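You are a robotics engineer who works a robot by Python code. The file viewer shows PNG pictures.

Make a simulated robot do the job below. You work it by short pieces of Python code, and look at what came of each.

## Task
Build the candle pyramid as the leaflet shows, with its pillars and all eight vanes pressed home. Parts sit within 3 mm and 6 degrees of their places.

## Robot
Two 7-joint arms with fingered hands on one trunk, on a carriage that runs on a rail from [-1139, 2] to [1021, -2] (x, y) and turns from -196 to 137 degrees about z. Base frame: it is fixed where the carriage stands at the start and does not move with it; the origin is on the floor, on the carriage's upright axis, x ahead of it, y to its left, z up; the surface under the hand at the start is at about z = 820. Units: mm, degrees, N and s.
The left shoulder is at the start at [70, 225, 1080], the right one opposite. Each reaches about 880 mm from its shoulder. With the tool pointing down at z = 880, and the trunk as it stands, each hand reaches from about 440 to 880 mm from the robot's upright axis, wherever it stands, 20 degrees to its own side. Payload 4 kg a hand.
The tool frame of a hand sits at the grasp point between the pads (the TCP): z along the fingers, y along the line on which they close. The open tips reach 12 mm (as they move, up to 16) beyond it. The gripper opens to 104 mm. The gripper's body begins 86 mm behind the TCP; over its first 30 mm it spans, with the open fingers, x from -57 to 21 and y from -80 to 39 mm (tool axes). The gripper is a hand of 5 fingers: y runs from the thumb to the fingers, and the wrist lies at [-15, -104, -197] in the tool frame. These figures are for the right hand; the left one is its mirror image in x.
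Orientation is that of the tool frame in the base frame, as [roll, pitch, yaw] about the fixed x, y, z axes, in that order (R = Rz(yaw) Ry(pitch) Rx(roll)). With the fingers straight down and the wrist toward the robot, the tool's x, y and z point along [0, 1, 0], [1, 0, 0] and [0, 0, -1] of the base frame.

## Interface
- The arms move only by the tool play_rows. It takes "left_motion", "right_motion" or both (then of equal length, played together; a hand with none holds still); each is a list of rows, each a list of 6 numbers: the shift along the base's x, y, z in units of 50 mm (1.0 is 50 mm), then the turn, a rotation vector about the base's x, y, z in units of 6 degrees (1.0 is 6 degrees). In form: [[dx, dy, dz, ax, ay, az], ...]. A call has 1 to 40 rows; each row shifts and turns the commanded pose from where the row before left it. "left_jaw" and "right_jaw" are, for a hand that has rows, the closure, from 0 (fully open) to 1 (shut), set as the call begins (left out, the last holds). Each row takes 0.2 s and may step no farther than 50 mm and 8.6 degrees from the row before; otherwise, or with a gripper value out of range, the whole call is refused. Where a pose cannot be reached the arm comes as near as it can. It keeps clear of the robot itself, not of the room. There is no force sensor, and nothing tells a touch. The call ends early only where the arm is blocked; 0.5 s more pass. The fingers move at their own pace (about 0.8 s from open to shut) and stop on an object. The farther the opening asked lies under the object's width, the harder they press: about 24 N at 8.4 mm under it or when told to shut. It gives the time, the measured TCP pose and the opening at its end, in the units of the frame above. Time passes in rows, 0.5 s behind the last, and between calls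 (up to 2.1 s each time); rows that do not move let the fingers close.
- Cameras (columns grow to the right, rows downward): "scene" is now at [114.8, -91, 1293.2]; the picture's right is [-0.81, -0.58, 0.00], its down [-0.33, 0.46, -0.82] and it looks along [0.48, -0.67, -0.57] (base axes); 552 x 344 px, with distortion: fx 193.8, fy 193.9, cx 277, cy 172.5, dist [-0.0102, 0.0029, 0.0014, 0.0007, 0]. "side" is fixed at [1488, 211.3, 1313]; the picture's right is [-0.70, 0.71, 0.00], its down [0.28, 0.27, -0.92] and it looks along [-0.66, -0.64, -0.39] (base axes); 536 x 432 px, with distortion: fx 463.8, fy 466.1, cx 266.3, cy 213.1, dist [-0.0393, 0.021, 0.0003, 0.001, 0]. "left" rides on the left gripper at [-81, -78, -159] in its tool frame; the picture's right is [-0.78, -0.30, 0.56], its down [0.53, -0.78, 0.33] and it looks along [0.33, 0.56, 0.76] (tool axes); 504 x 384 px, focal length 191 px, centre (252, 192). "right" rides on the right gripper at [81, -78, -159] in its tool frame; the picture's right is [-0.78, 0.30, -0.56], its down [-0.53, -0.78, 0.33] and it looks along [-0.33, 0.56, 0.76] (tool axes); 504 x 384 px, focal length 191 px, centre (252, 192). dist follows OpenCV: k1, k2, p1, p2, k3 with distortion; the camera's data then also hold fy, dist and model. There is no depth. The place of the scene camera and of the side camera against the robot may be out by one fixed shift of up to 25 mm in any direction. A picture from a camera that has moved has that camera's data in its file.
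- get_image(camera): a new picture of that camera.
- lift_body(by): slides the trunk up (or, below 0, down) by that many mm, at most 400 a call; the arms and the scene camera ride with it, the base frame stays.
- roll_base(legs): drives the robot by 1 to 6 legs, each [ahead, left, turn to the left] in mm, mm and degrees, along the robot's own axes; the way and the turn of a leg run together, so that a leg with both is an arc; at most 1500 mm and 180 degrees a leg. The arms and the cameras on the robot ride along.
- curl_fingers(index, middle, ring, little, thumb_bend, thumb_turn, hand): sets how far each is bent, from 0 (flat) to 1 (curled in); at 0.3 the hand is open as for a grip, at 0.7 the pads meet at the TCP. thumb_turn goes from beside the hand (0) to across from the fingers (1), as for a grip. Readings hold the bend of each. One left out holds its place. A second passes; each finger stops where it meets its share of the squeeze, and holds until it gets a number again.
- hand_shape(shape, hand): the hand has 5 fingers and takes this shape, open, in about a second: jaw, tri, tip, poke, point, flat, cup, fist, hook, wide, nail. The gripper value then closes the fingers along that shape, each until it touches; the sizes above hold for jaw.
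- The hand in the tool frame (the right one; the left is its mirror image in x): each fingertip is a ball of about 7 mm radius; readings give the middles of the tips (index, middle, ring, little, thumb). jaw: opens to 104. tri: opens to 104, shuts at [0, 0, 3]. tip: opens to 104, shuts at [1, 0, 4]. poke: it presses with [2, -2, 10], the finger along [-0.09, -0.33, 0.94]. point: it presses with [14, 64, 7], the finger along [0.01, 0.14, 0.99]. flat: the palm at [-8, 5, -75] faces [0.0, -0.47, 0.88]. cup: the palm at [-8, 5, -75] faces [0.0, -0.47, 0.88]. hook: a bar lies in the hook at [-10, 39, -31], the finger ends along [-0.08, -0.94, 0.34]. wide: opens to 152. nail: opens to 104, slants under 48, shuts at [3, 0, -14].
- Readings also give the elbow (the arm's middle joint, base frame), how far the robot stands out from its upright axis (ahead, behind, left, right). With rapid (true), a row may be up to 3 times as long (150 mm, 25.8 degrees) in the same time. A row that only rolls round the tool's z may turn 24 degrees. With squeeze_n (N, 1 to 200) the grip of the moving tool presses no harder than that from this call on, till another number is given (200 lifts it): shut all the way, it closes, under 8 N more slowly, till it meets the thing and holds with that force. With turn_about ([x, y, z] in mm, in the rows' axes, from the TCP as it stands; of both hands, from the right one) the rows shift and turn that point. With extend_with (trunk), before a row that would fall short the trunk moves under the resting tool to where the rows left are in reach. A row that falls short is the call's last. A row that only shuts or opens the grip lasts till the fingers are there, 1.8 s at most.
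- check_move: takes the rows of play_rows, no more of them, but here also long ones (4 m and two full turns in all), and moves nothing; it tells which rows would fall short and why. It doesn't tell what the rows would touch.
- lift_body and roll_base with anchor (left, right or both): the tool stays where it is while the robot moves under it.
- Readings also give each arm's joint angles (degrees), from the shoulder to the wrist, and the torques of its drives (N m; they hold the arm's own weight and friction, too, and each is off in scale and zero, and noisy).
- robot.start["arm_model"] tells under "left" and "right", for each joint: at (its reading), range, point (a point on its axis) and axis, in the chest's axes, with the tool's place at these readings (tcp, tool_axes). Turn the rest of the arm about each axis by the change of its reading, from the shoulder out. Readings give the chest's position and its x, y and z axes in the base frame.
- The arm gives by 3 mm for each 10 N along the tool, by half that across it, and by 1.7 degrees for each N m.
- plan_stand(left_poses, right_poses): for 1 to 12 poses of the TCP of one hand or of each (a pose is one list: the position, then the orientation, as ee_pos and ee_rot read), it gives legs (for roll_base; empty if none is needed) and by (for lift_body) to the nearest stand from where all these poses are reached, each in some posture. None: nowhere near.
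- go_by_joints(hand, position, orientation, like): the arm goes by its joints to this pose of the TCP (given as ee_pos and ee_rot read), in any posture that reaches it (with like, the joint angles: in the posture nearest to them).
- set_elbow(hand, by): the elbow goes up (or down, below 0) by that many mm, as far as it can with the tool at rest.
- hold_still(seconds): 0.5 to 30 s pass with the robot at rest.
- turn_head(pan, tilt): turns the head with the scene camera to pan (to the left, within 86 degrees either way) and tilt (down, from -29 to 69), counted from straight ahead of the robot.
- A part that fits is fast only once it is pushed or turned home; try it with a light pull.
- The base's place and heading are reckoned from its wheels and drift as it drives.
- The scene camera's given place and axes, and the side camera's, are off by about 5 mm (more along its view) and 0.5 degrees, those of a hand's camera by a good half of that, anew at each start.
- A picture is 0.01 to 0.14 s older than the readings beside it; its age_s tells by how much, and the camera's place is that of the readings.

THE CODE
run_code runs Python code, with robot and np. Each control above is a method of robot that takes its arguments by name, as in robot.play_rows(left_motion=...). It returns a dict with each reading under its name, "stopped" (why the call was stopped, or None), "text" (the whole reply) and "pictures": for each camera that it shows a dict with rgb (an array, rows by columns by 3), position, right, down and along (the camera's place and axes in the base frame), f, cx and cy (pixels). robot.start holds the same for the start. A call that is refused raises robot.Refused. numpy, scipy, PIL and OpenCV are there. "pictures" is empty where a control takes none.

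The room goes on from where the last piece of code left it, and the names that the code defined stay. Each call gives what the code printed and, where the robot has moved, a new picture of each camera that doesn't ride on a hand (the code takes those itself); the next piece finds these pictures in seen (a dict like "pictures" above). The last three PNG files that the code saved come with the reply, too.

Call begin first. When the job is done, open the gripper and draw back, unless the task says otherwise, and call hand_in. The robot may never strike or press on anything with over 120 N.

Request:
begin()

```text
The code runs in /workdir/runs/start0.
time: 0.0
left_ee_pos: [626.2, -15.1, 1153.6]
left_ee_rot: [-180.0, 0.0, 90.1]
left_finger_gap: 103.7
left_shape: jaw
left_bend: [0.3, 0.3, 0.3, 0.3, 0.3, 0.97]
left_fingertips: [[-5.4, 58.7, 2.7], [10.7, 58.8, 3.1], [28.4, 60.0, 0.2], [43.0, 56.7, -18.9], [0.0, -59.2, 2.1]]
left_joint angles: [93.2, -5.0, -36.7, 67.2, 30.4, -115.2, 40.1]
left_joint torques: [23.29, -1.43, 2.03, 2.58, -0.76, 0.63, 0.26]
left_elbow: [405.3, 185.2, 1114.9]
right_ee_pos: [369.7, -504.9, 1106.2]
right_ee_rot: [-180.0, 0.0, 90.0]
right_finger_gap: 103.7
right_shape: jaw
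right_bend: [0.3, 0.3, 0.3, 0.3, 0.3, 0.97]
right_fingertips: [[6.9, 57.7, 3.4], [-11.0, 59.4, 3.5], [-27.5, 58.7, 0.6], [-43.2, 57.4, -18.8], [-0.2, -59.3, 1.7]]
right_joint angles: [9.3, 80.1, 46.0, 108.3, 87.0, -109.7, 11.8]
right_joint torques: [5.86, 14.23, 4.7, -1.65, -0.09, 0.72, -0.06]
right_elbow: [90.7, -561.3, 1037.6]
trunk travel left (down, up): [-575.0, 365.0]
robot x, y, heading: [0.2, -0.5, -0.1]
stands out: [1241.0, 1360.0, 285.0, 624.0]
chest position: [0.4, 0.1, 1079.8]
chest axes: [[1.0, 0.0, 0.0], [0.0, 1.0, 0.0], [0.0, 0.0, 1.0]]
head pan, tilt: [-54.6, 34.7]
at 0 s; pictures: scene, side
```

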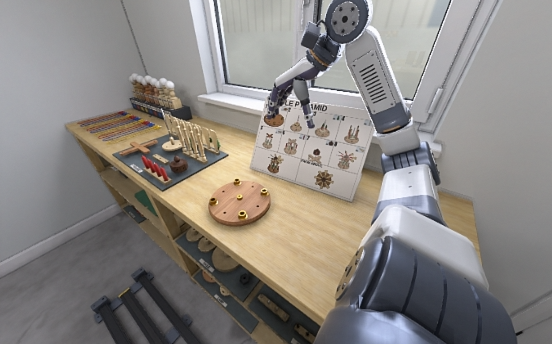

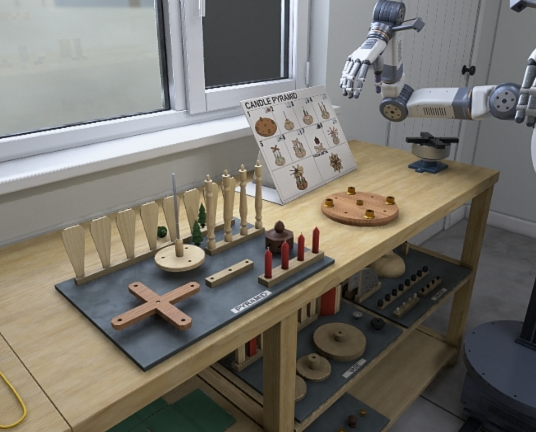

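```python
import numpy as np, cv2
from PIL import Image
print(robot.start.keys())
print(robot.start['arm_model'])
for c in ['scene','side','left','right']:
    r=robot.get_image(camera=c)
    p=r['pictures'][c]
    print(c,{k:v for k,v in p.items() if k!='rgb'})
    im=Image.fromarray(p['rgb']); im=im.resize((im.width*2,im.height*2),Image.LANCZOS); im.save(c+'.png')
print(r['text'])
```

```text
dict_keys(['stopped', 'text', 'time', 'left_ee_pos', 'left_ee_rot', 'left_finger_gap', 'left_shape', 'left_bend', 'left_fingertips', 'left_joint angles', 'left_joint torques', 'left_elbow', 'right_ee_pos', 'right_ee_rot', 'right_finger_gap', 'right_shape', 'right_bend', 'right_fingertips', 'right_joint angles', 'right_joint torques', 'right_elbow', 'trunk travel left (down, up)', 'robot x, y, heading', 'stands out', 'chest position', 'chest axes', 'head pan, tilt', 'pictures', 'arm_model'])
{'left': {'at': [93.16, -5.01, -36.75, 67.18, 30.4, -115.17, 40.12], 'range': [[-66.0, 170.0], [-23.0, 147.0], [-147.0, 147.0], [2.0, 144.0], [-164.0, 164.0], [-115.0, 115.0], [-172.0, 172.0]], 'point': [[70.0, 155.0, 0.0], [70.0, 225.0, 0.0], [171.4, 216.1, 5.6], [406.2, 183.4, 34.6], [455.7, 126.7, 106.9], [520.3, -0.2, 271.4], [553.4, -0.2, 227.5]], 'axis': [[0.0, -1.0, 0.0], [-0.0552, 0.0, 0.9985], [-0.9947, 0.0873, -0.055], [-0.0369, -0.7982, -0.6012], [-0.2969, 0.5832, -0.7561], [-0.5146, -0.7647, -0.3878], [-0.6018, -0.0001, 0.7987]], 'slides': [False, False, False, False, False, False, False], 'tcp': [624.8, -15.2, 74.2], 'tool_axes': [[-0.0001, 1.0, 0.0], [1.0, 0.0001, 0.0], [0.0, 0.0, -1.0]]}, 'right': {'at': [9.29, 80.09, 46.05, 108.31, 87.03, -109.73, 11.76], 'range': [[-66.0, 170.0], [-23.0, 147.0], [-147.0, 147.0], [2.0, 144.0], [-164.0, 164.0], [-115.0, 115.0], [-172.0, 172.0]],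 'point': [[70.0, -155.0, 0.0], [70.0, -225.0, 0.0], [72.8, -325.5, -17.3], [90.8, -562.4, -41.5], [149.5, -562.3, 44.7], [265.5, -520.5, 224.1], [298.6, -520.5, 180.2]], 'axis': [[0.0, -1.0, 0.0], [-0.9869, 0.0, -0.1615], [0.0278, -0.9851, -0.1699], [-0.8209, -0.1195, 0.5585], [0.5328, 0.1918, 0.8242], [0.1628, -0.979, 0.1226], [0.6018, 0.0001, -0.7986]], 'slides': [False, False, False, False, False, False, False], 'tcp': [369.9, -505.5, 26.8], 'tool_axes': [[-0.0001, 1.0, 0.0001], [1.0, 0.0001, 0.0], [0.0, 0.0001, -1.0]]}}
scene {'position': array([ 114.8,  -91. , 1293.2]), 'right': array([-0.8147, -0.5799,  0.    ]), 'down': array([-0.3297,  0.4633, -0.8226]), 'along': array([ 0.477 , -0.6702, -0.5686]), 'f': 193.8, 'cx': 277.0, 'cy': 172.5, 'fy': 193.9, 'dist': array([-0.0102,  0.0029,  0.0014,  0.0007,  0.    ]), 'model': 'radial', 'age_s': 0.104}
side {'position': array([1488. ,  211.3, 1313. ]), 'right': array([-0.6998,  0.7143,  0.    ]), 'down': array([ 0.2788,  0.2732, -0.9207]), 'along': array([-0.6576, -0.6443, -0.3903]), 'f': 463.8, 'cx': 266.3, 'cy': 213.1, 'fy': 466.1, 'dist': array([-0.0393,  0.021 ,  0.0003,  0.001 ,  0.    ]), 'model': 'radial', 'age_s': 0.081}
left {'position': array([ 546.1,  -98. , 1314.3]), 'right': array([-0.2966, -0.7761, -0.5566]), 'down': array([-0.7772,  0.5348, -0.3315]), 'along': array([ 0.555 ,  0.3343, -0.7618]), 'f': 191.3, 'cx': 252.0, 'cy': 192.0, 'age_s': 0.098}
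right {'position': array([ 291.5, -424.8, 1265.5]), 'right': array([ 0.2943, -0.776 ,  0.5577]), 'down': array([-0.7769, -0.5342, -0.3333]), 'along': array([ 0.5566, -0.3352, -0.7602]), 'f': 191.3, 'cx': 252.0, 'cy': 192.0, 'age_s': 0.098}
taken
at 0 s; pictures: side.png, left.png, right.png
```

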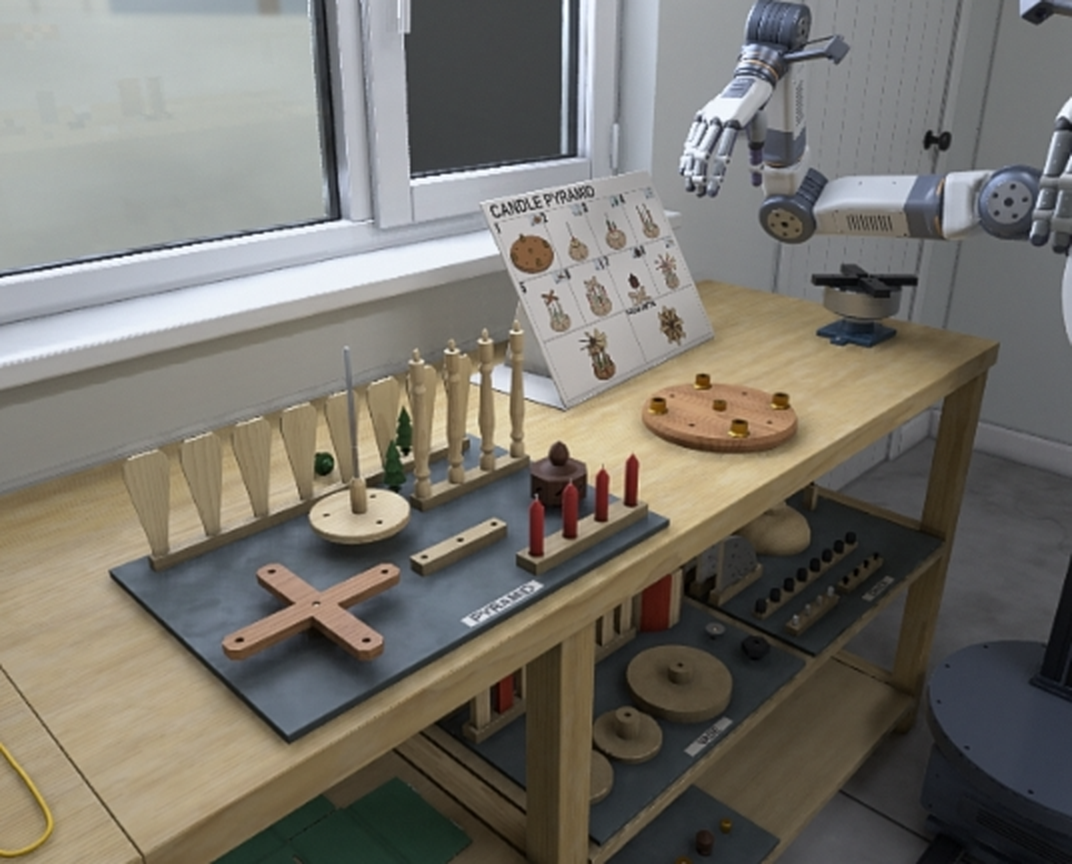

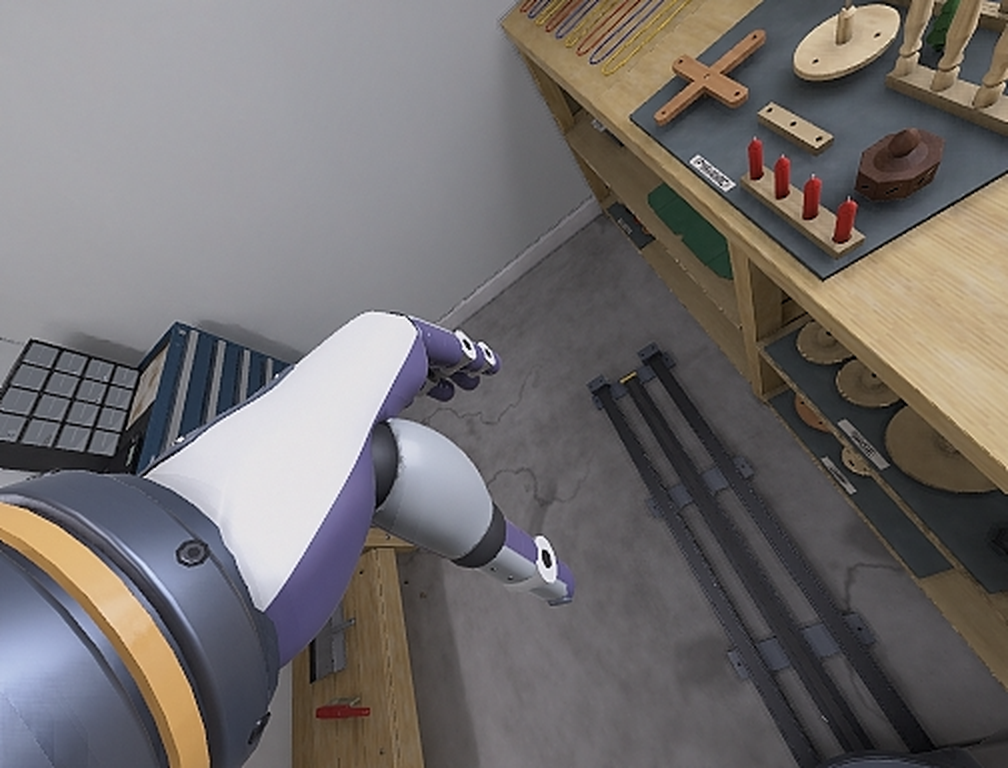

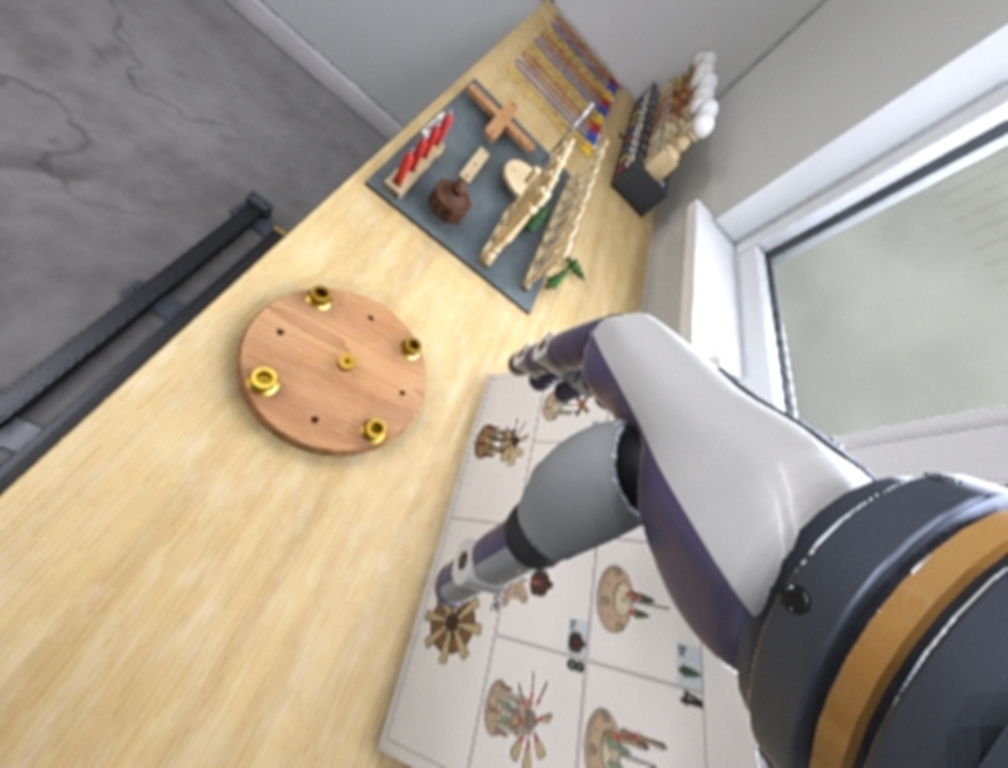

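```python
from scipy.spatial.transform import Rotation as Rot
import os, pickle, time
np.set_printoptions(precision=1,suppress=True,linewidth=160)
def ray(p,u,v):
    fx=p['f']; fy=p.get('fy',fx)
    if 'dist' in p:
        K=np.array([[fx,0,p['cx']],[0,fy,p['cy']],[0,0,1.]])
        x,y=cv2.undistortPoints(np.array([[[u,v]]],float),K,np.array(p['dist'],float))[0,0]
    else:
        x=(u-p['cx'])/fx; y=(v-p['cy'])/fy
    d=np.array(p['right'])*x+np.array(p['down'])*y+np.array(p['along'])
    return np.array(p['position'],float), d/np.linalg.norm(d)
def onz(p,u,v,z):
    o,d=ray(p,u,v); return o+d*(z-o[2])/d[2]
def proj(p,P):
    P=np.atleast_2d(np.array(P,float))-np.array(p['position'])
    z=P@np.array(p['along']); x=P@np.array(p['right'])/z; y=P@np.array(p['down'])/z
    if 'dist' in p:
        k1,k2,p1,p2,k3=p['dist']; r2=x*x+y*y; c=1+k1*r2+k2*r2*r2+k3*r2**3
        x,y=x*c+2*p1*x*y+p2*(r2+2*x*x), y*c+p1*(r2+2*y*y)+2*p2*x*y
    return np.stack([p['cx']+p['f']*x,p['cy']+p.get('fy',p['f'])*y],1)
def tri(obs):
    A=np.zeros((3,3));b=np.zeros(3);L=[]
    for p,u,v in obs:
        o,d=ray(p,u,v); M=np.eye(3)-np.outer(d,d); A+=M;b+=M@o;L.append((o,M))
    X=np.linalg.solve(A,b)
    return X,[round(float(np.linalg.norm(M@(X-o))),1) for o,M in L]
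def pic(c): return robot.get_image(camera=c)['pictures'][c]
def show(p,name,box=None,s=2,grid=0,pts=None):
    a=p['rgb'] if isinstance(p,dict) else p
    if box is None: box=(0,0,a.shape[1],a.shape[0])
    x0,y0,x1,y1=[int(round(b)) for b in box]
    x0=max(x0,0);y0=max(y0,0);x1=min(x1,a.shape[1]);y1=min(y1,a.shape[0])
    im=cv2.resize(np.ascontiguousarray(a[y0:y1,x0:x1]),None,fx=s,fy=s,interpolation=cv2.INTER_CUBIC)
    if grid:
        for x in range((x0+grid-1)//grid*grid,x1,grid):
            X=int((x-x0+.5)*s); cv2.line(im,(X,0),(X,8),(255,255,0),1); cv2.putText(im,str(x),(X-12,20),0,0.4,(255,255,0),1)
        for y in range((y0+grid-1)//grid*grid,y1,grid):
            Y=int((y-y0+.5)*s); cv2.line(im,(0,Y),(8,Y),(255,255,0),1); cv2.putText(im,str(y),(10,Y+4),0,0.4,(255,255,0),1)
    if pts is not None:
        for u,v in proj(p,pts):
            if abs(u)<5000 and abs(v)<5000: cv2.drawMarker(im,(int((u-x0+.5)*s),int((v-y0+.5)*s)),(0,255,255),cv2.MARKER_CROSS,9,1)
    if name: Image.fromarray(im).save(name+'.png')
    return im
S0={c:pic(c) for c in ['scene','side','left','right']}
s=S0['side']
for n,(u,v,z) in dict(base=(360,203,840),trayA=(144,370,825),trayB=(334,260,825),trayC=(55,286,825),lfL=(282,203,820),lfR=(357,169,820),corner=(499,172,820),vice=(428,167,820),hub=(279,238,860),turn=(180,255,850),cross=(158,302,845)).items():
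    print(n,onz(s,u,v,z))
print(tri([(S0['side'],360,202.5),(S0['right'],172.5,181),(S0['scene'],239,197)]))
print(tri([(S0['side'],334,260),(S0['right'],183,91),(S0['left'],413,139)]))
print(tri([(S0['side'],240,101),(S0['scene'],268,83)]))
```

```text
base [ 459.6 -434.7  840. ]
trayA [1225.9 -303.9  825. ]
trayB [ 748.7 -306.4  825. ]
trayC [1222.1 -635.9  825. ]
lfL [ 573.  -622.1  820. ]
lfR [ 152.3 -651.5  820. ]
corner [-168.4 -280.3  820. ]
vice [ -46.7 -484.   820. ]
hub [ 805.8 -417.6  860. ]
turn [ 996.8 -525.3  850. ]
cross [1124.4 -416.1  845. ]
(array([ 495.5, -414.1,  857.8]), [1.5, 4.3, 4.1])
(array([ 764.9, -297.1,  833.9]), [1.9, 3.0, 2.2])
(array([ 624.7, -740.3, 1125.6]), [25.2, 25.2])
at 0 s; pictures: none, as the robot has not moved
```

```python
ims=[]
for pan,tilt in [(-85,25),(-30,35),(20,25),(80,25)]:
    r=robot.turn_head(pan=pan,tilt=tilt)
    p=r['pictures'].get('scene') or pic('scene')
    S0['scene%d'%pan]=p
    ims.append(show(p,None,s=1.5))
Image.fromarray(np.vstack([np.hstack(ims[:2]),np.hstack(ims[2:])])).save('a.png')
print(r['text'])
print(r['pictures'].keys())
```

```text
time: 6.3
left_ee_pos: [626.2, -15.1, 1153.6]
left_ee_rot: [-180.0, 0.0, 90.1]
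left_finger_gap: 103.7
left_shape: jaw
left_bend: [0.3, 0.3, 0.3, 0.3, 0.3, 0.97]
left_fingertips: [[-5.4, 58.7, 2.7], [10.7, 58.8, 3.1], [28.4, 60.0, 0.2], [43.0, 56.7, -18.9], [0.0, -59.2, 2.1]]
left_joint angles: [93.2, -5.0, -36.7, 67.2, 30.4, -115.2, 40.1]
left_joint torques: [23.05, -1.15, 2.32, 2.72, -0.79, 0.62, 0.3]
left_elbow: [405.3, 185.2, 1114.9]
right_ee_pos: [369.6, -504.9, 1106.2]
right_ee_rot: [-180.0, 0.0, 90.0]
right_finger_gap: 103.7
right_shape: jaw
right_bend: [0.3, 0.3, 0.3, 0.3, 0.3, 0.97]
right_fingertips: [[6.9, 57.7, 3.4], [-11.0, 59.4, 3.5], [-27.5, 58.7, 0.6], [-43.2, 57.4, -18.8], [-0.2, -59.3, 1.7]]
right_joint angles: [9.3, 80.1, 46.0, 108.3, 87.0, -109.7, 11.8]
right_joint torques: [5.81, 14.56, 4.02, -1.32, -0.03, 0.73, -0.09]
right_elbow: [90.7, -561.3, 1037.6]
trunk travel left (down, up): [-575.0, 365.0]
robot x, y, heading: [0.2, -0.5, -0.1]
stands out: [1241.0, 1360.0, 285.0, 624.0]
chest position: [0.4, 0.1, 1079.8]
chest axes: [[1.0, 0.0, 0.0], [0.0, 1.0, 0.0], [0.0, 0.0, 1.0]]
head pan, tilt: [80.0, 24.9]
dict_keys([])
at 6 s; pictures: scene, side, a.png
```

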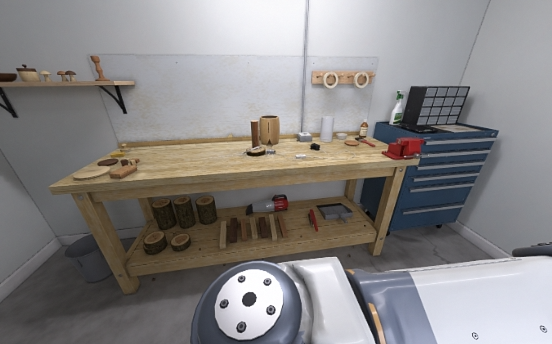

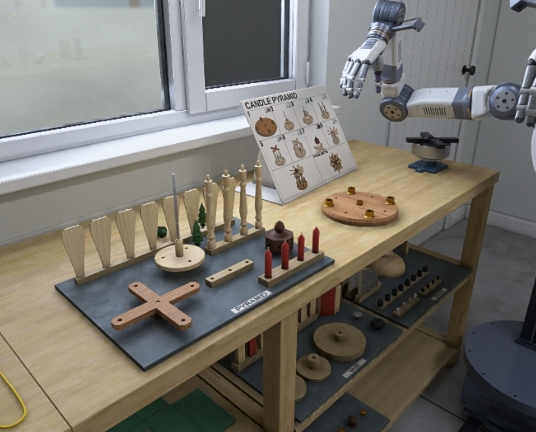

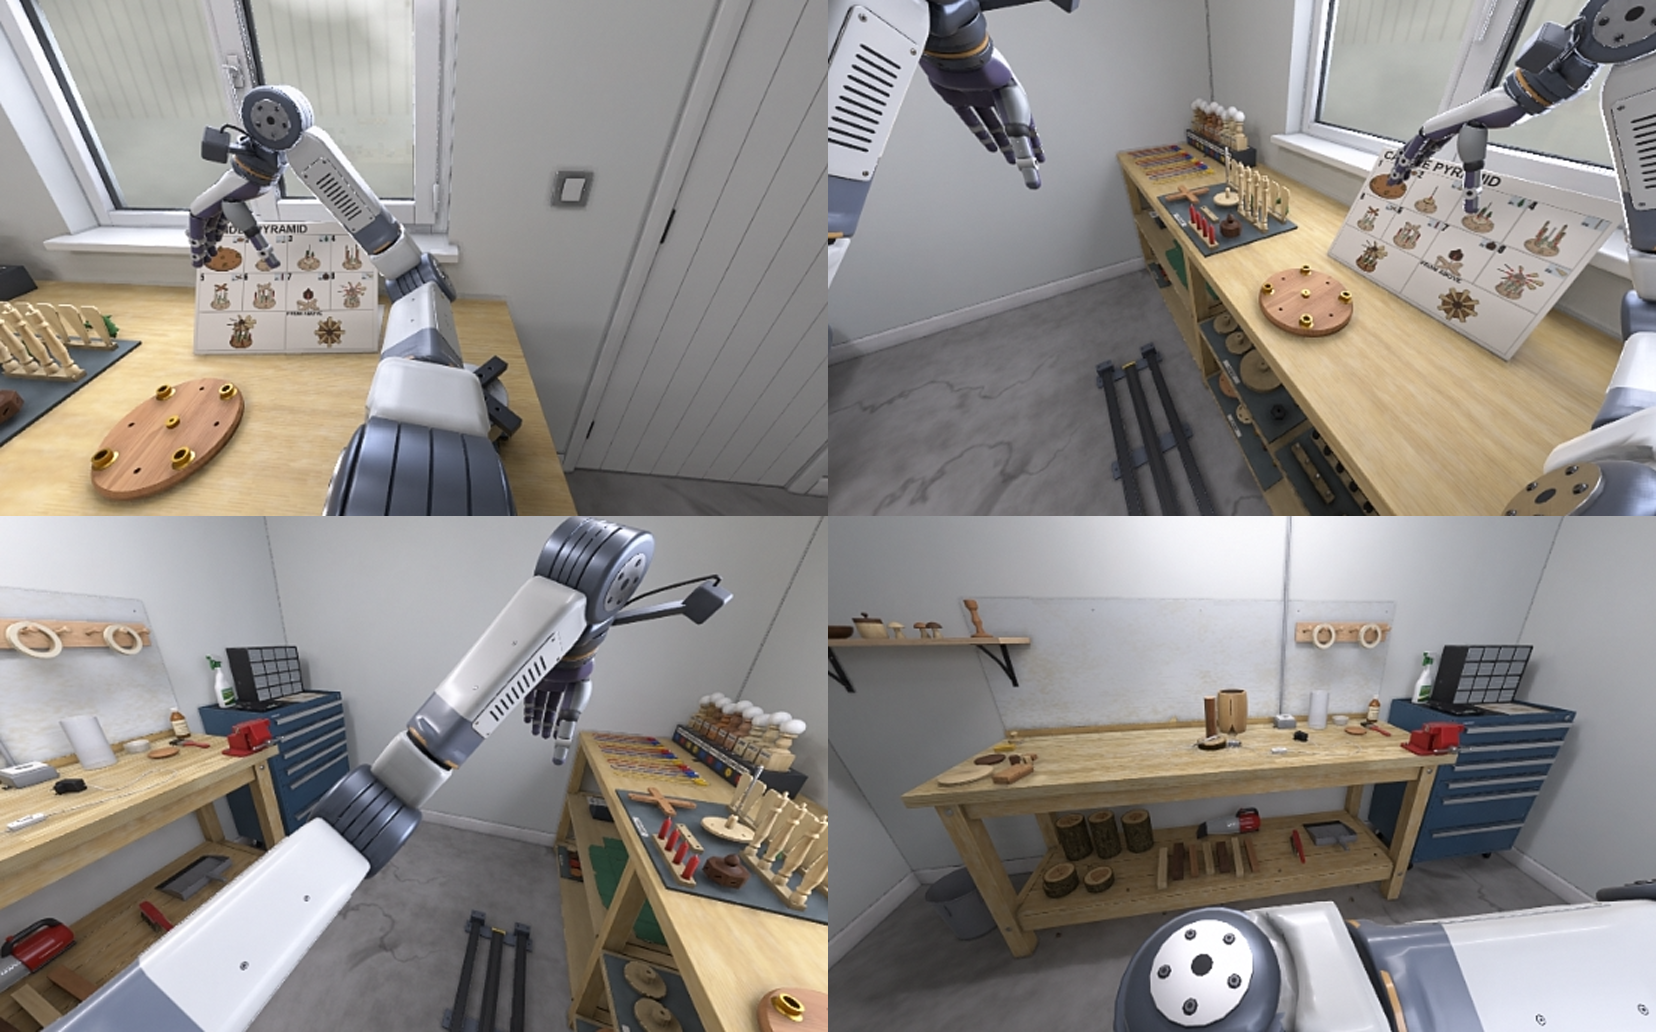

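```python
p=S0['scene-85']
print('bench back',onz(p,335,200,825),onz(p,50,192,825))
print('leaflet bottom',onz(p,129,236,825),onz(p,250,234,825))
print('top', tri([(p,134,148),(S0['side'],240,101)]), tri([(p,252,148),(S0['side'],324,85.5)]))
AM=robot.start['arm_model']
def R_of(rpy): return Rot.from_euler('xyz',rpy,degrees=True).as_matrix()
def rpy_of(R): return Rot.from_matrix(R).as_euler('xyz',degrees=True)
ST=dict(robot.start)
def upd(r):
    global ST
    if 'left_ee_pos' in r: ST=r
    if r.get('stopped'): print('STOPPED:',r['stopped'])
    return r
def pose(h): return np.array(ST[h+'_ee_pos'],float), R_of(ST[h+'_ee_rot'])
def fk(h,q,chest=None,axes=None):
    m=AM[h]; R=np.eye(3); t=np.zeros(3); pts=[];axs=[]
    for i in range(7):
        a=np.array(m['axis'][i]);a=a/np.linalg.norm(a); p=np.array(m['point'][i])
        pts.append(R@p+t); axs.append(R@a)
        Ri=Rot.from_rotvec(a*np.radians(q[i]-m['at'][i])).as_matrix()
        t=R@(p-Ri@p)+t; R=R@Ri
    P=R@np.array(m['tcp'])+t; RR=R@np.array(m['tool_axes']).T
    C=np.array(ST['chest position'] if chest is None else chest,float); A=np.array(ST['chest axes'] if axes is None else axes,float).T
    return C+A@P, A@RR, np.array([C+A@p for p in pts]), np.array([A@a for a in axs])
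print(fk('left',ST['left_joint angles'])[:2])
r=upd(robot.lift_body(by=170))
r=upd(robot.roll_base(legs=[[430,0,0]]))
print(r['text'])
```

```text
bench back [-139.8 -887.6  825. ] [1253.5 -841.   825. ]
leaflet bottom [ 623.5 -591.4  825. ] [ 201.1 -638.5  825. ]
top (array([ 626.6, -733. , 1101.6]), [0.2, 0.2]) (array([ 206.1, -772.4, 1099.2]), [0.6, 0.6])
(array([ 625.1,  -14.9, 1154.6]), array([[ 0.,  1.,  0.],
       [ 1., -0., -0.],
       [-0.,  0., -1.]]))
time: 12.2
left_ee_pos: [1054.5, -16.8, 1323.7]
left_ee_rot: [-180.0, 0.0, 90.1]
left_finger_gap: 103.7
left_shape: jaw
left_bend: [0.3, 0.3, 0.3, 0.3, 0.3, 0.97]
left_fingertips: [[-5.4, 58.7, 2.7], [10.7, 58.8, 3.1], [28.4, 60.0, 0.2], [43.0, 56.7, -18.9], [0.0, -59.2, 2.1]]
left_joint angles: [92.8, -5.0, -36.6, 67.5, 30.1, -115.2, 40.1]
left_joint torques: [23.56, -1.07, 2.11, 2.91, -0.76, 0.55, 0.25]
left_elbow: [837.1, 181.5, 1284.6]
right_ee_pos: [799.0, -506.7, 1277.5]
right_ee_rot: [-180.0, 0.0, 90.0]
right_finger_gap: 103.7
right_shape: jaw
right_bend: [0.3, 0.3, 0.3, 0.3, 0.3, 0.97]
right_fingertips: [[6.9, 57.7, 3.4], [-11.0, 59.4, 3.5], [-27.5, 58.7, 0.6], [-43.2, 57.4, -18.8], [-0.2, -59.3, 1.7]]
right_joint angles: [9.2, 79.8, 46.2, 108.5, 86.8, -109.8, 11.7]
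right_joint torques: [5.96, 14.51, 4.73, -1.66, -0.05, 0.7, -0.11]
right_elbow: [518.1, -565.2, 1208.3]
trunk travel left (down, up): [-747.0, 193.0]
robot x, y, heading: [429.6, -1.9, -0.1]
stands out: [810.0, 1790.0, 285.0, 624.0]
chest position: [430.0, -0.3, 1251.6]
chest axes: [[1.0, 0.0, 0.0003], [0.0, 1.0, 0.0], [-0.0003, 0.0, 1.0]]
head pan, tilt: [80.0, 24.9]
at 12 s; pictures: scene, side
```

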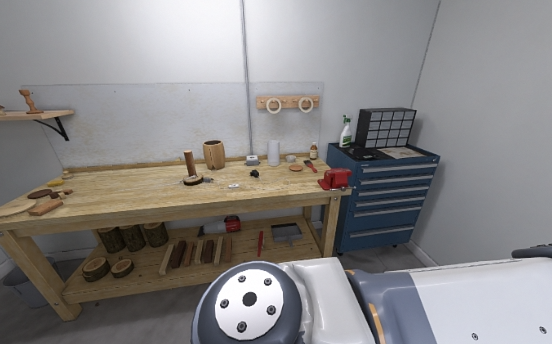

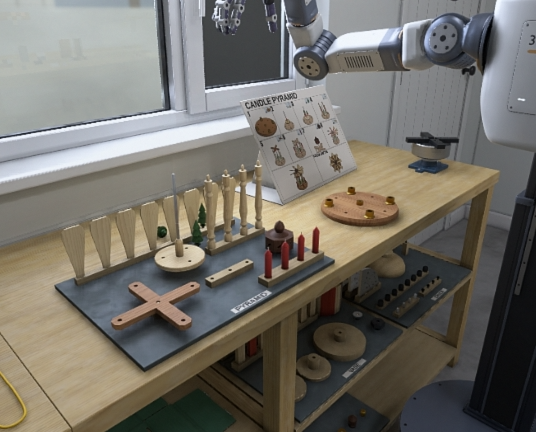

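```python
pr=pic('right'); show(pr,'a',s=2.5)
r=upd(robot.roll_base(legs=[[0,0,-90]]))
r=upd(robot.turn_head(pan=0,tilt=45))
print(r['text'])
pl=pic('left'); show(pl,'b',s=2.5)
```

```text
time: 18.2
left_ee_pos: [418.1, -625.7, 1324.7]
left_ee_rot: [180.0, 0.0, 0.3]
left_finger_gap: 103.7
left_shape: jaw
left_bend: [0.3, 0.3, 0.3, 0.3, 0.3, 0.97]
left_fingertips: [[-5.4, 58.7, 2.7], [10.7, 58.8, 3.1], [28.4, 60.0, 0.2], [43.0, 56.7, -18.9], [0.0, -59.2, 2.1]]
left_joint angles: [92.8, -5.0, -36.6, 67.5, 30.1, -115.2, 40.1]
left_joint torques: [23.18, -1.25, 2.15, 2.42, -0.79, 0.64, 0.27]
left_elbow: [616.0, -407.9, 1286.9]
right_ee_pos: [-73.4, -374.2, 1276.8]
right_ee_rot: [-179.9, -0.1, 0.3]
right_finger_gap: 103.7
right_shape: jaw
right_bend: [0.3, 0.3, 0.3, 0.3, 0.3, 0.97]
right_fingertips: [[6.9, 57.7, 3.4], [-11.0, 59.4, 3.5], [-27.5, 58.7, 0.6], [-43.2, 57.4, -18.8], [-0.2, -59.3, 1.7]]
right_joint angles: [9.2, 79.8, 46.2, 108.5, 86.8, -109.8, 11.7]
right_joint torques: [6.08, 13.94, 4.41, -1.48, -0.08, 0.77, -0.09]
right_elbow: [-130.1, -93.5, 1209.1]
trunk travel left (down, up): [-747.0, 193.0]
robot x, y, heading: [431.5, -0.2, -89.9]
stands out: [701.0, 228.0, 811.0, 1791.0]
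chest position: [430.5, -0.3, 1251.6]
chest axes: [[0.005, -1.0, 0.0], [1.0, 0.005, 0.0], [0.0, 0.0, 1.0]]
head pan, tilt: [0.1, 45.0]
at 18 s; pictures: scene, side, a.png, b.png
```

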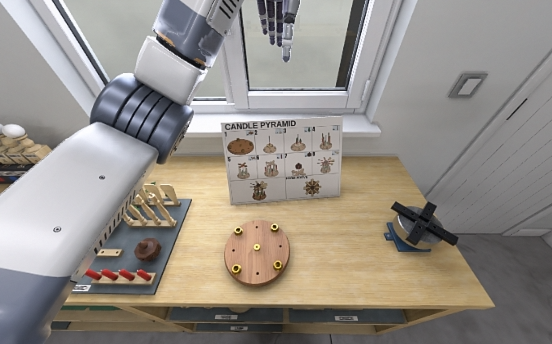

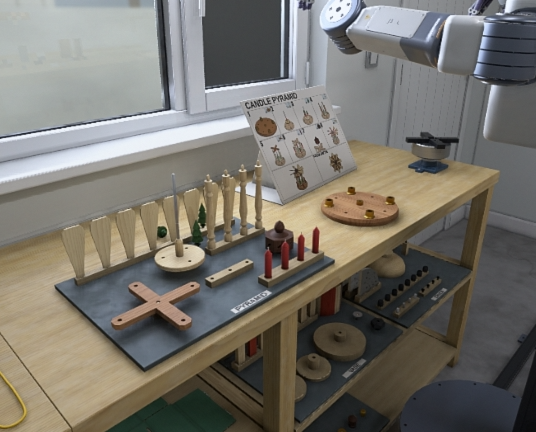

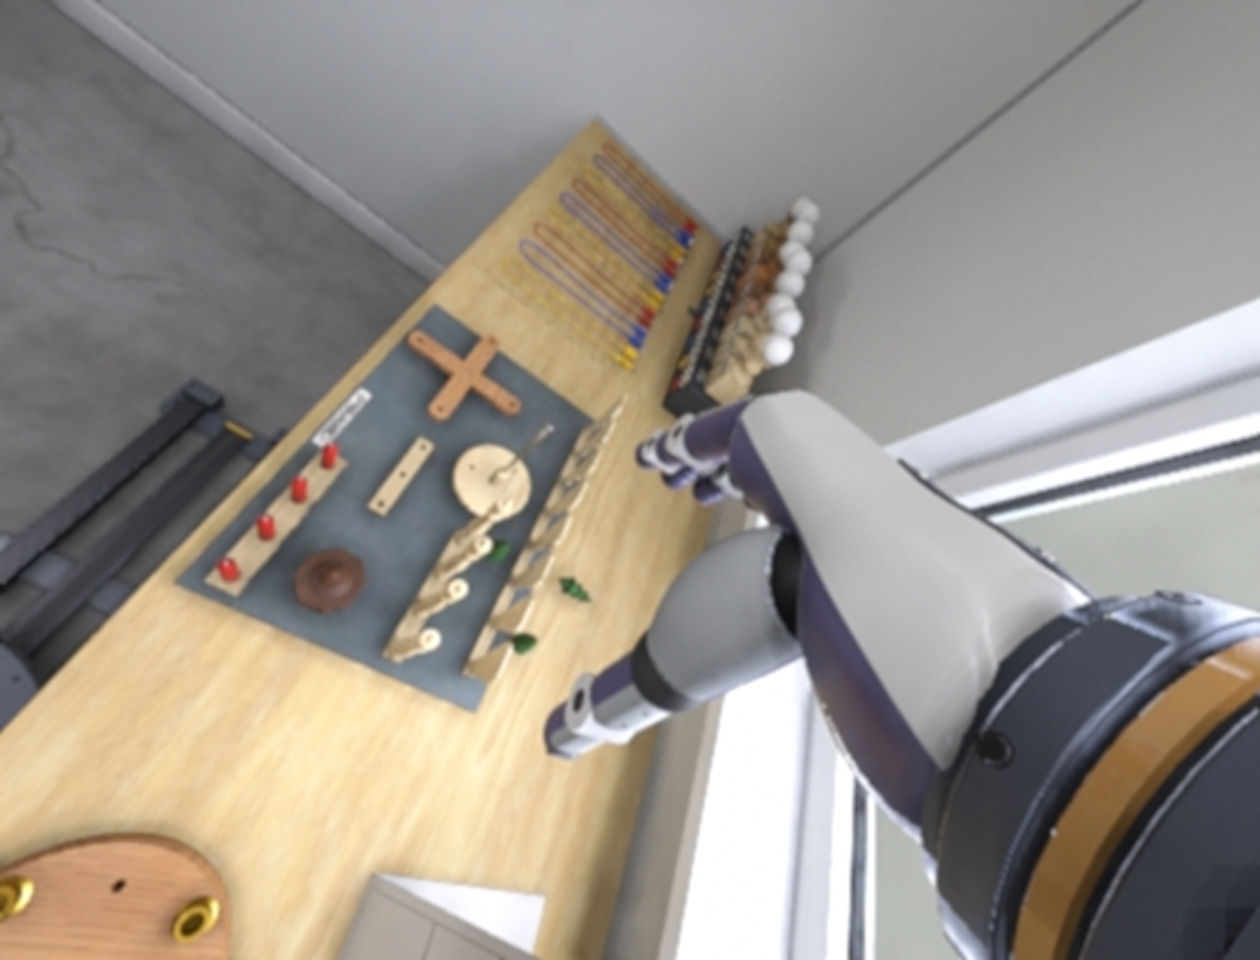

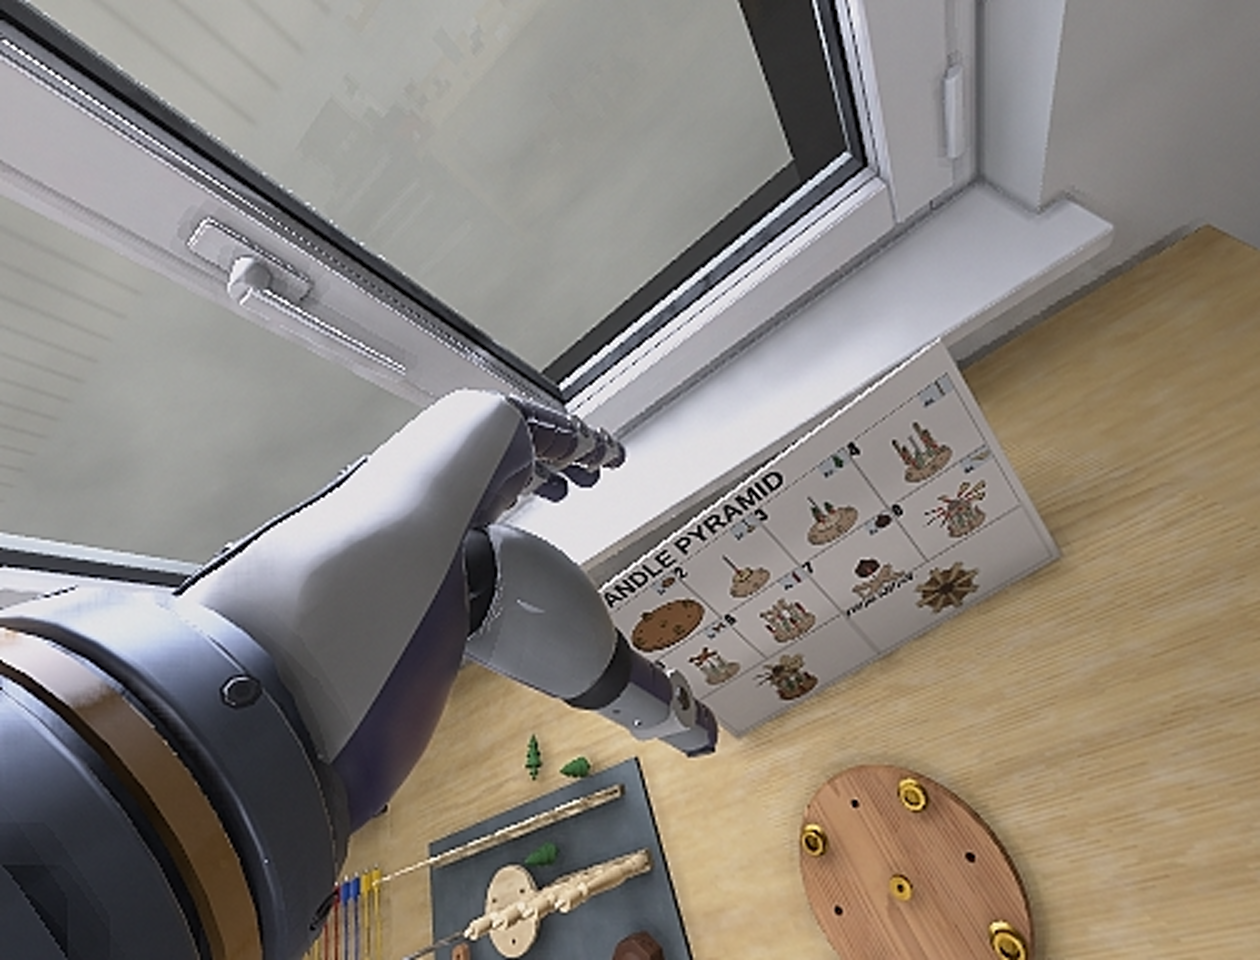

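```python
def rows_between(P0,R0,P1,R1,step=40,astep=7.5,nmin=1):
    dP=np.array(P1,float)-P0; rv=np.degrees(Rot.from_matrix(R1@R0.T).as_rotvec())
    n=int(max(nmin,np.ceil(np.linalg.norm(dP)/step),np.ceil(np.linalg.norm(rv)/astep)))
    return [list(map(float,np.r_[dP/n/50,rv/n/6]))]*n
def chk(h,P,R=None,**k):
    P0,R0=pose(h); R=R0 if R is None else R
    return robot.check_move(**{h+'_motion':rows_between(P0,R0,P,R,**k)})['text']
def mv(h,P=None,R=None,step=40,astep=7.5,jaw=None,q=False,**kw):
    P0,R0=pose(h); R=R0 if R is None else R; P=P0 if P is None else np.array(P,float)
    rows=rows_between(P0,R0,P,R,step,astep)
    while rows:
        a={h+'_motion':rows[:40]}; rows=rows[40:]
        if jaw is not None: a[h+'_jaw']=jaw
        r=upd(robot.play_rows(**a,**kw))
        if r.get('stopped'): break
    P1,R1=pose(h)
    if not q: print(h,'at',P1,'err',P1-P,'ang %.1f'%np.degrees(Rot.from_matrix(R1@R.T).magnitude()),'gap',r[h+'_finger_gap'],'q',r[h+'_joint angles'])
    return r
def frame(z,y):
    z=np.array(z,float);z/=np.linalg.norm(z);y=np.array(y,float);y-=z*(y@z);y/=np.linalg.norm(y)
    return np.stack([np.cross(y,z),y,z],1)
nL=np.array([-0.09,0.88,0.46]); nL/=np.linalg.norm(nL)
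cL=np.array([412,-686,963.])
Rl=frame(-nL,[0,0,1])
Pl=cL+nL*90+np.array([110,0,70])
print(Pl,Rl)
print(chk('left',Pl,Rl))
```

```text
[ 513.9 -606.6 1074.5] [[ 1.   0.   0.1]
 [ 0.1 -0.5 -0.9]
 [ 0.   0.9 -0.5]]
every row is in reach
left fingertips at the last pose, as now bent (base frame): [[510.0, -637.0, 1124.0], [528.0, -636.0, 1124.0], [544.0, -632.0, 1127.0], [557.0, -612.0, 1133.0], [511.0, -582.0, 1021.0]]
at 18 s; pictures: scene, side
```

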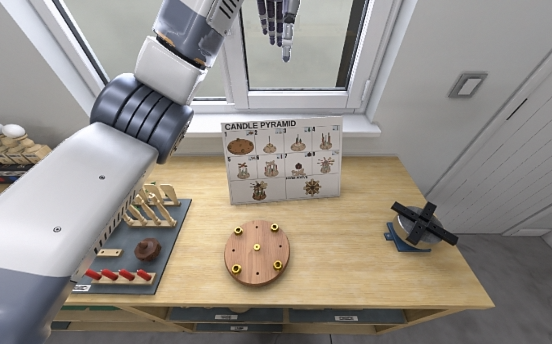

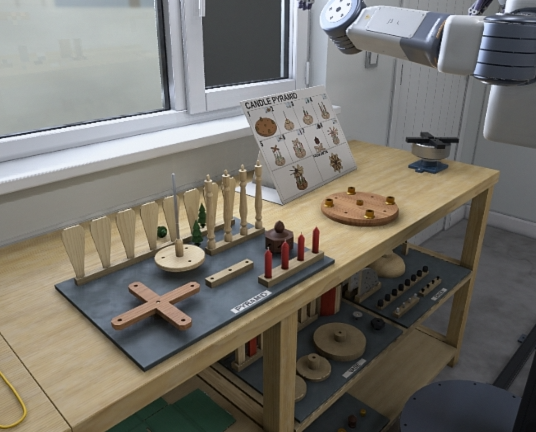

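```python
upd(robot.hand_shape(shape='fist',hand='left'))
r=mv('left',Pl+[0,30,100],Rl); print(r['left_elbow'])
r=mv('left',Pl,Rl); print(r['left_elbow'])
pl=pic('left'); show(pl,'b',s=2.5)
LF=[pl]
```

```text
left at [ 514.7 -576.  1173.3] err [ 0.8  0.6 -1.2] ang 0.1 gap 0.0 q [58.7, 31.5, -73.8, 127.3, -32.6, -92.1, 74.8]
[815.0, -329.3, 1098.5]
left at [ 513.1 -607.9 1075.2] err [-0.8 -1.3  0.7] ang 0.1 gap 0.0 q [52.1, 31.4, -80.6, 114.4, -43.0, -84.6, 88.1]
[818.6, -308.2, 1067.9]
at 23 s; pictures: scene, side, b.png
```

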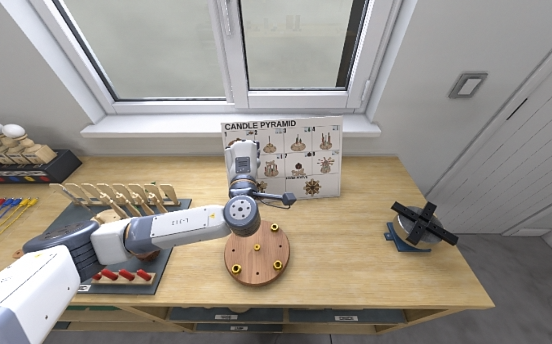

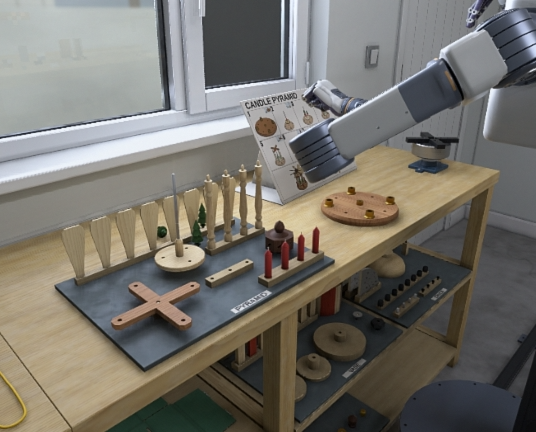

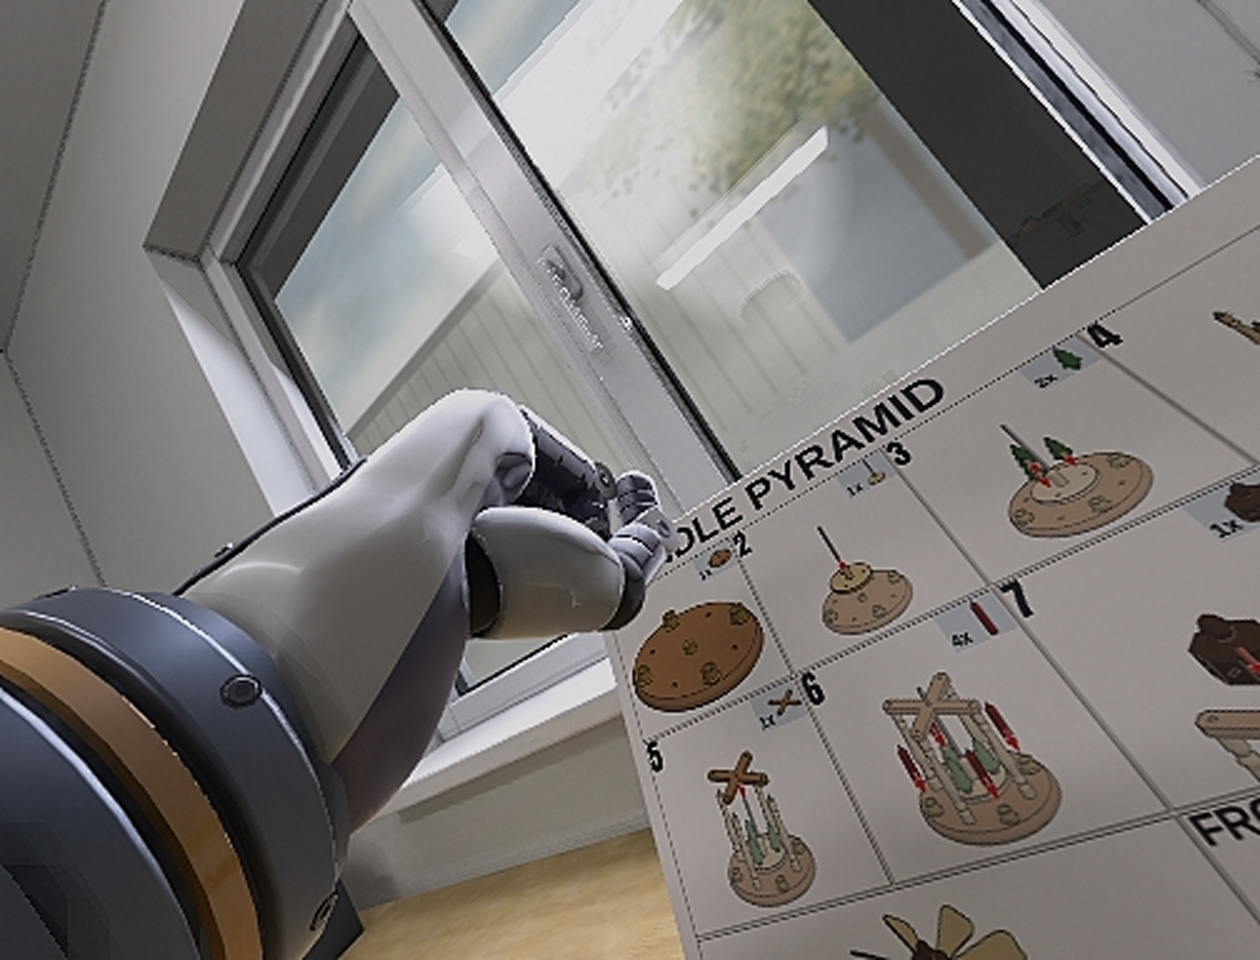

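```python
TL=np.array([626.6,-733,1101.6]);TR=np.array([206.1,-772.4,1099.2])
BL,e=tri([(S0['scene-85'],129,236),(S0['side'],282,203),(seen['scene'],230,205)]);print(BL,e)
ex=(TR-TL)/np.linalg.norm(TR-TL); ey=BL-TL; ey-=ex*(ey@ex); print(np.linalg.norm(ey)); ey/=np.linalg.norm(ey); nL=np.cross(ey,ex); print(nL)
def warp(p,O,ex,ey,w,h,s):
    U,V=np.meshgrid(np.arange(int(w*s))/s,np.arange(int(h*s))/s)
    P=O+U.reshape(-1,1)*ex+V.reshape(-1,1)*ey
    uv=proj(p,P).reshape(U.shape+(2,)).astype(np.float32)
    return cv2.remap(p['rgb'],uv[...,0],uv[...,1],cv2.INTER_CUBIC)
Rl2=Rot.from_rotvec(np.radians(20)*np.array([1,0,0])).as_matrix()@Rl
print(Rl2[:,2])
r=mv('left',TL+ex*190+ey*100+nL*45,Rl2); print(r['left_elbow'])
pl=pic('left'); LF.append(pl); show(pl,'a',s=2)
Image.fromarray(warp(pl,TL,ex,ey,425,310,3.5)).save('b.png')
```

```text
[ 612.3 -583.4  838.3] [3.7, 4.0, 0.4]
303.11526757967465
[-0.1  0.9  0.5]
[ 0.1 -0.7 -0.7]
left at [ 428.6 -663.2 1034.7] err [-0.9 -0.8 -1.3] ang 0.3 gap 0.0 q [57.2, 14.4, -75.0, 95.9, -19.4, -82.7, 78.2]
[720.2, -352.2, 1075.8]
at 24 s; pictures: scene, side, a.png, b.png
```

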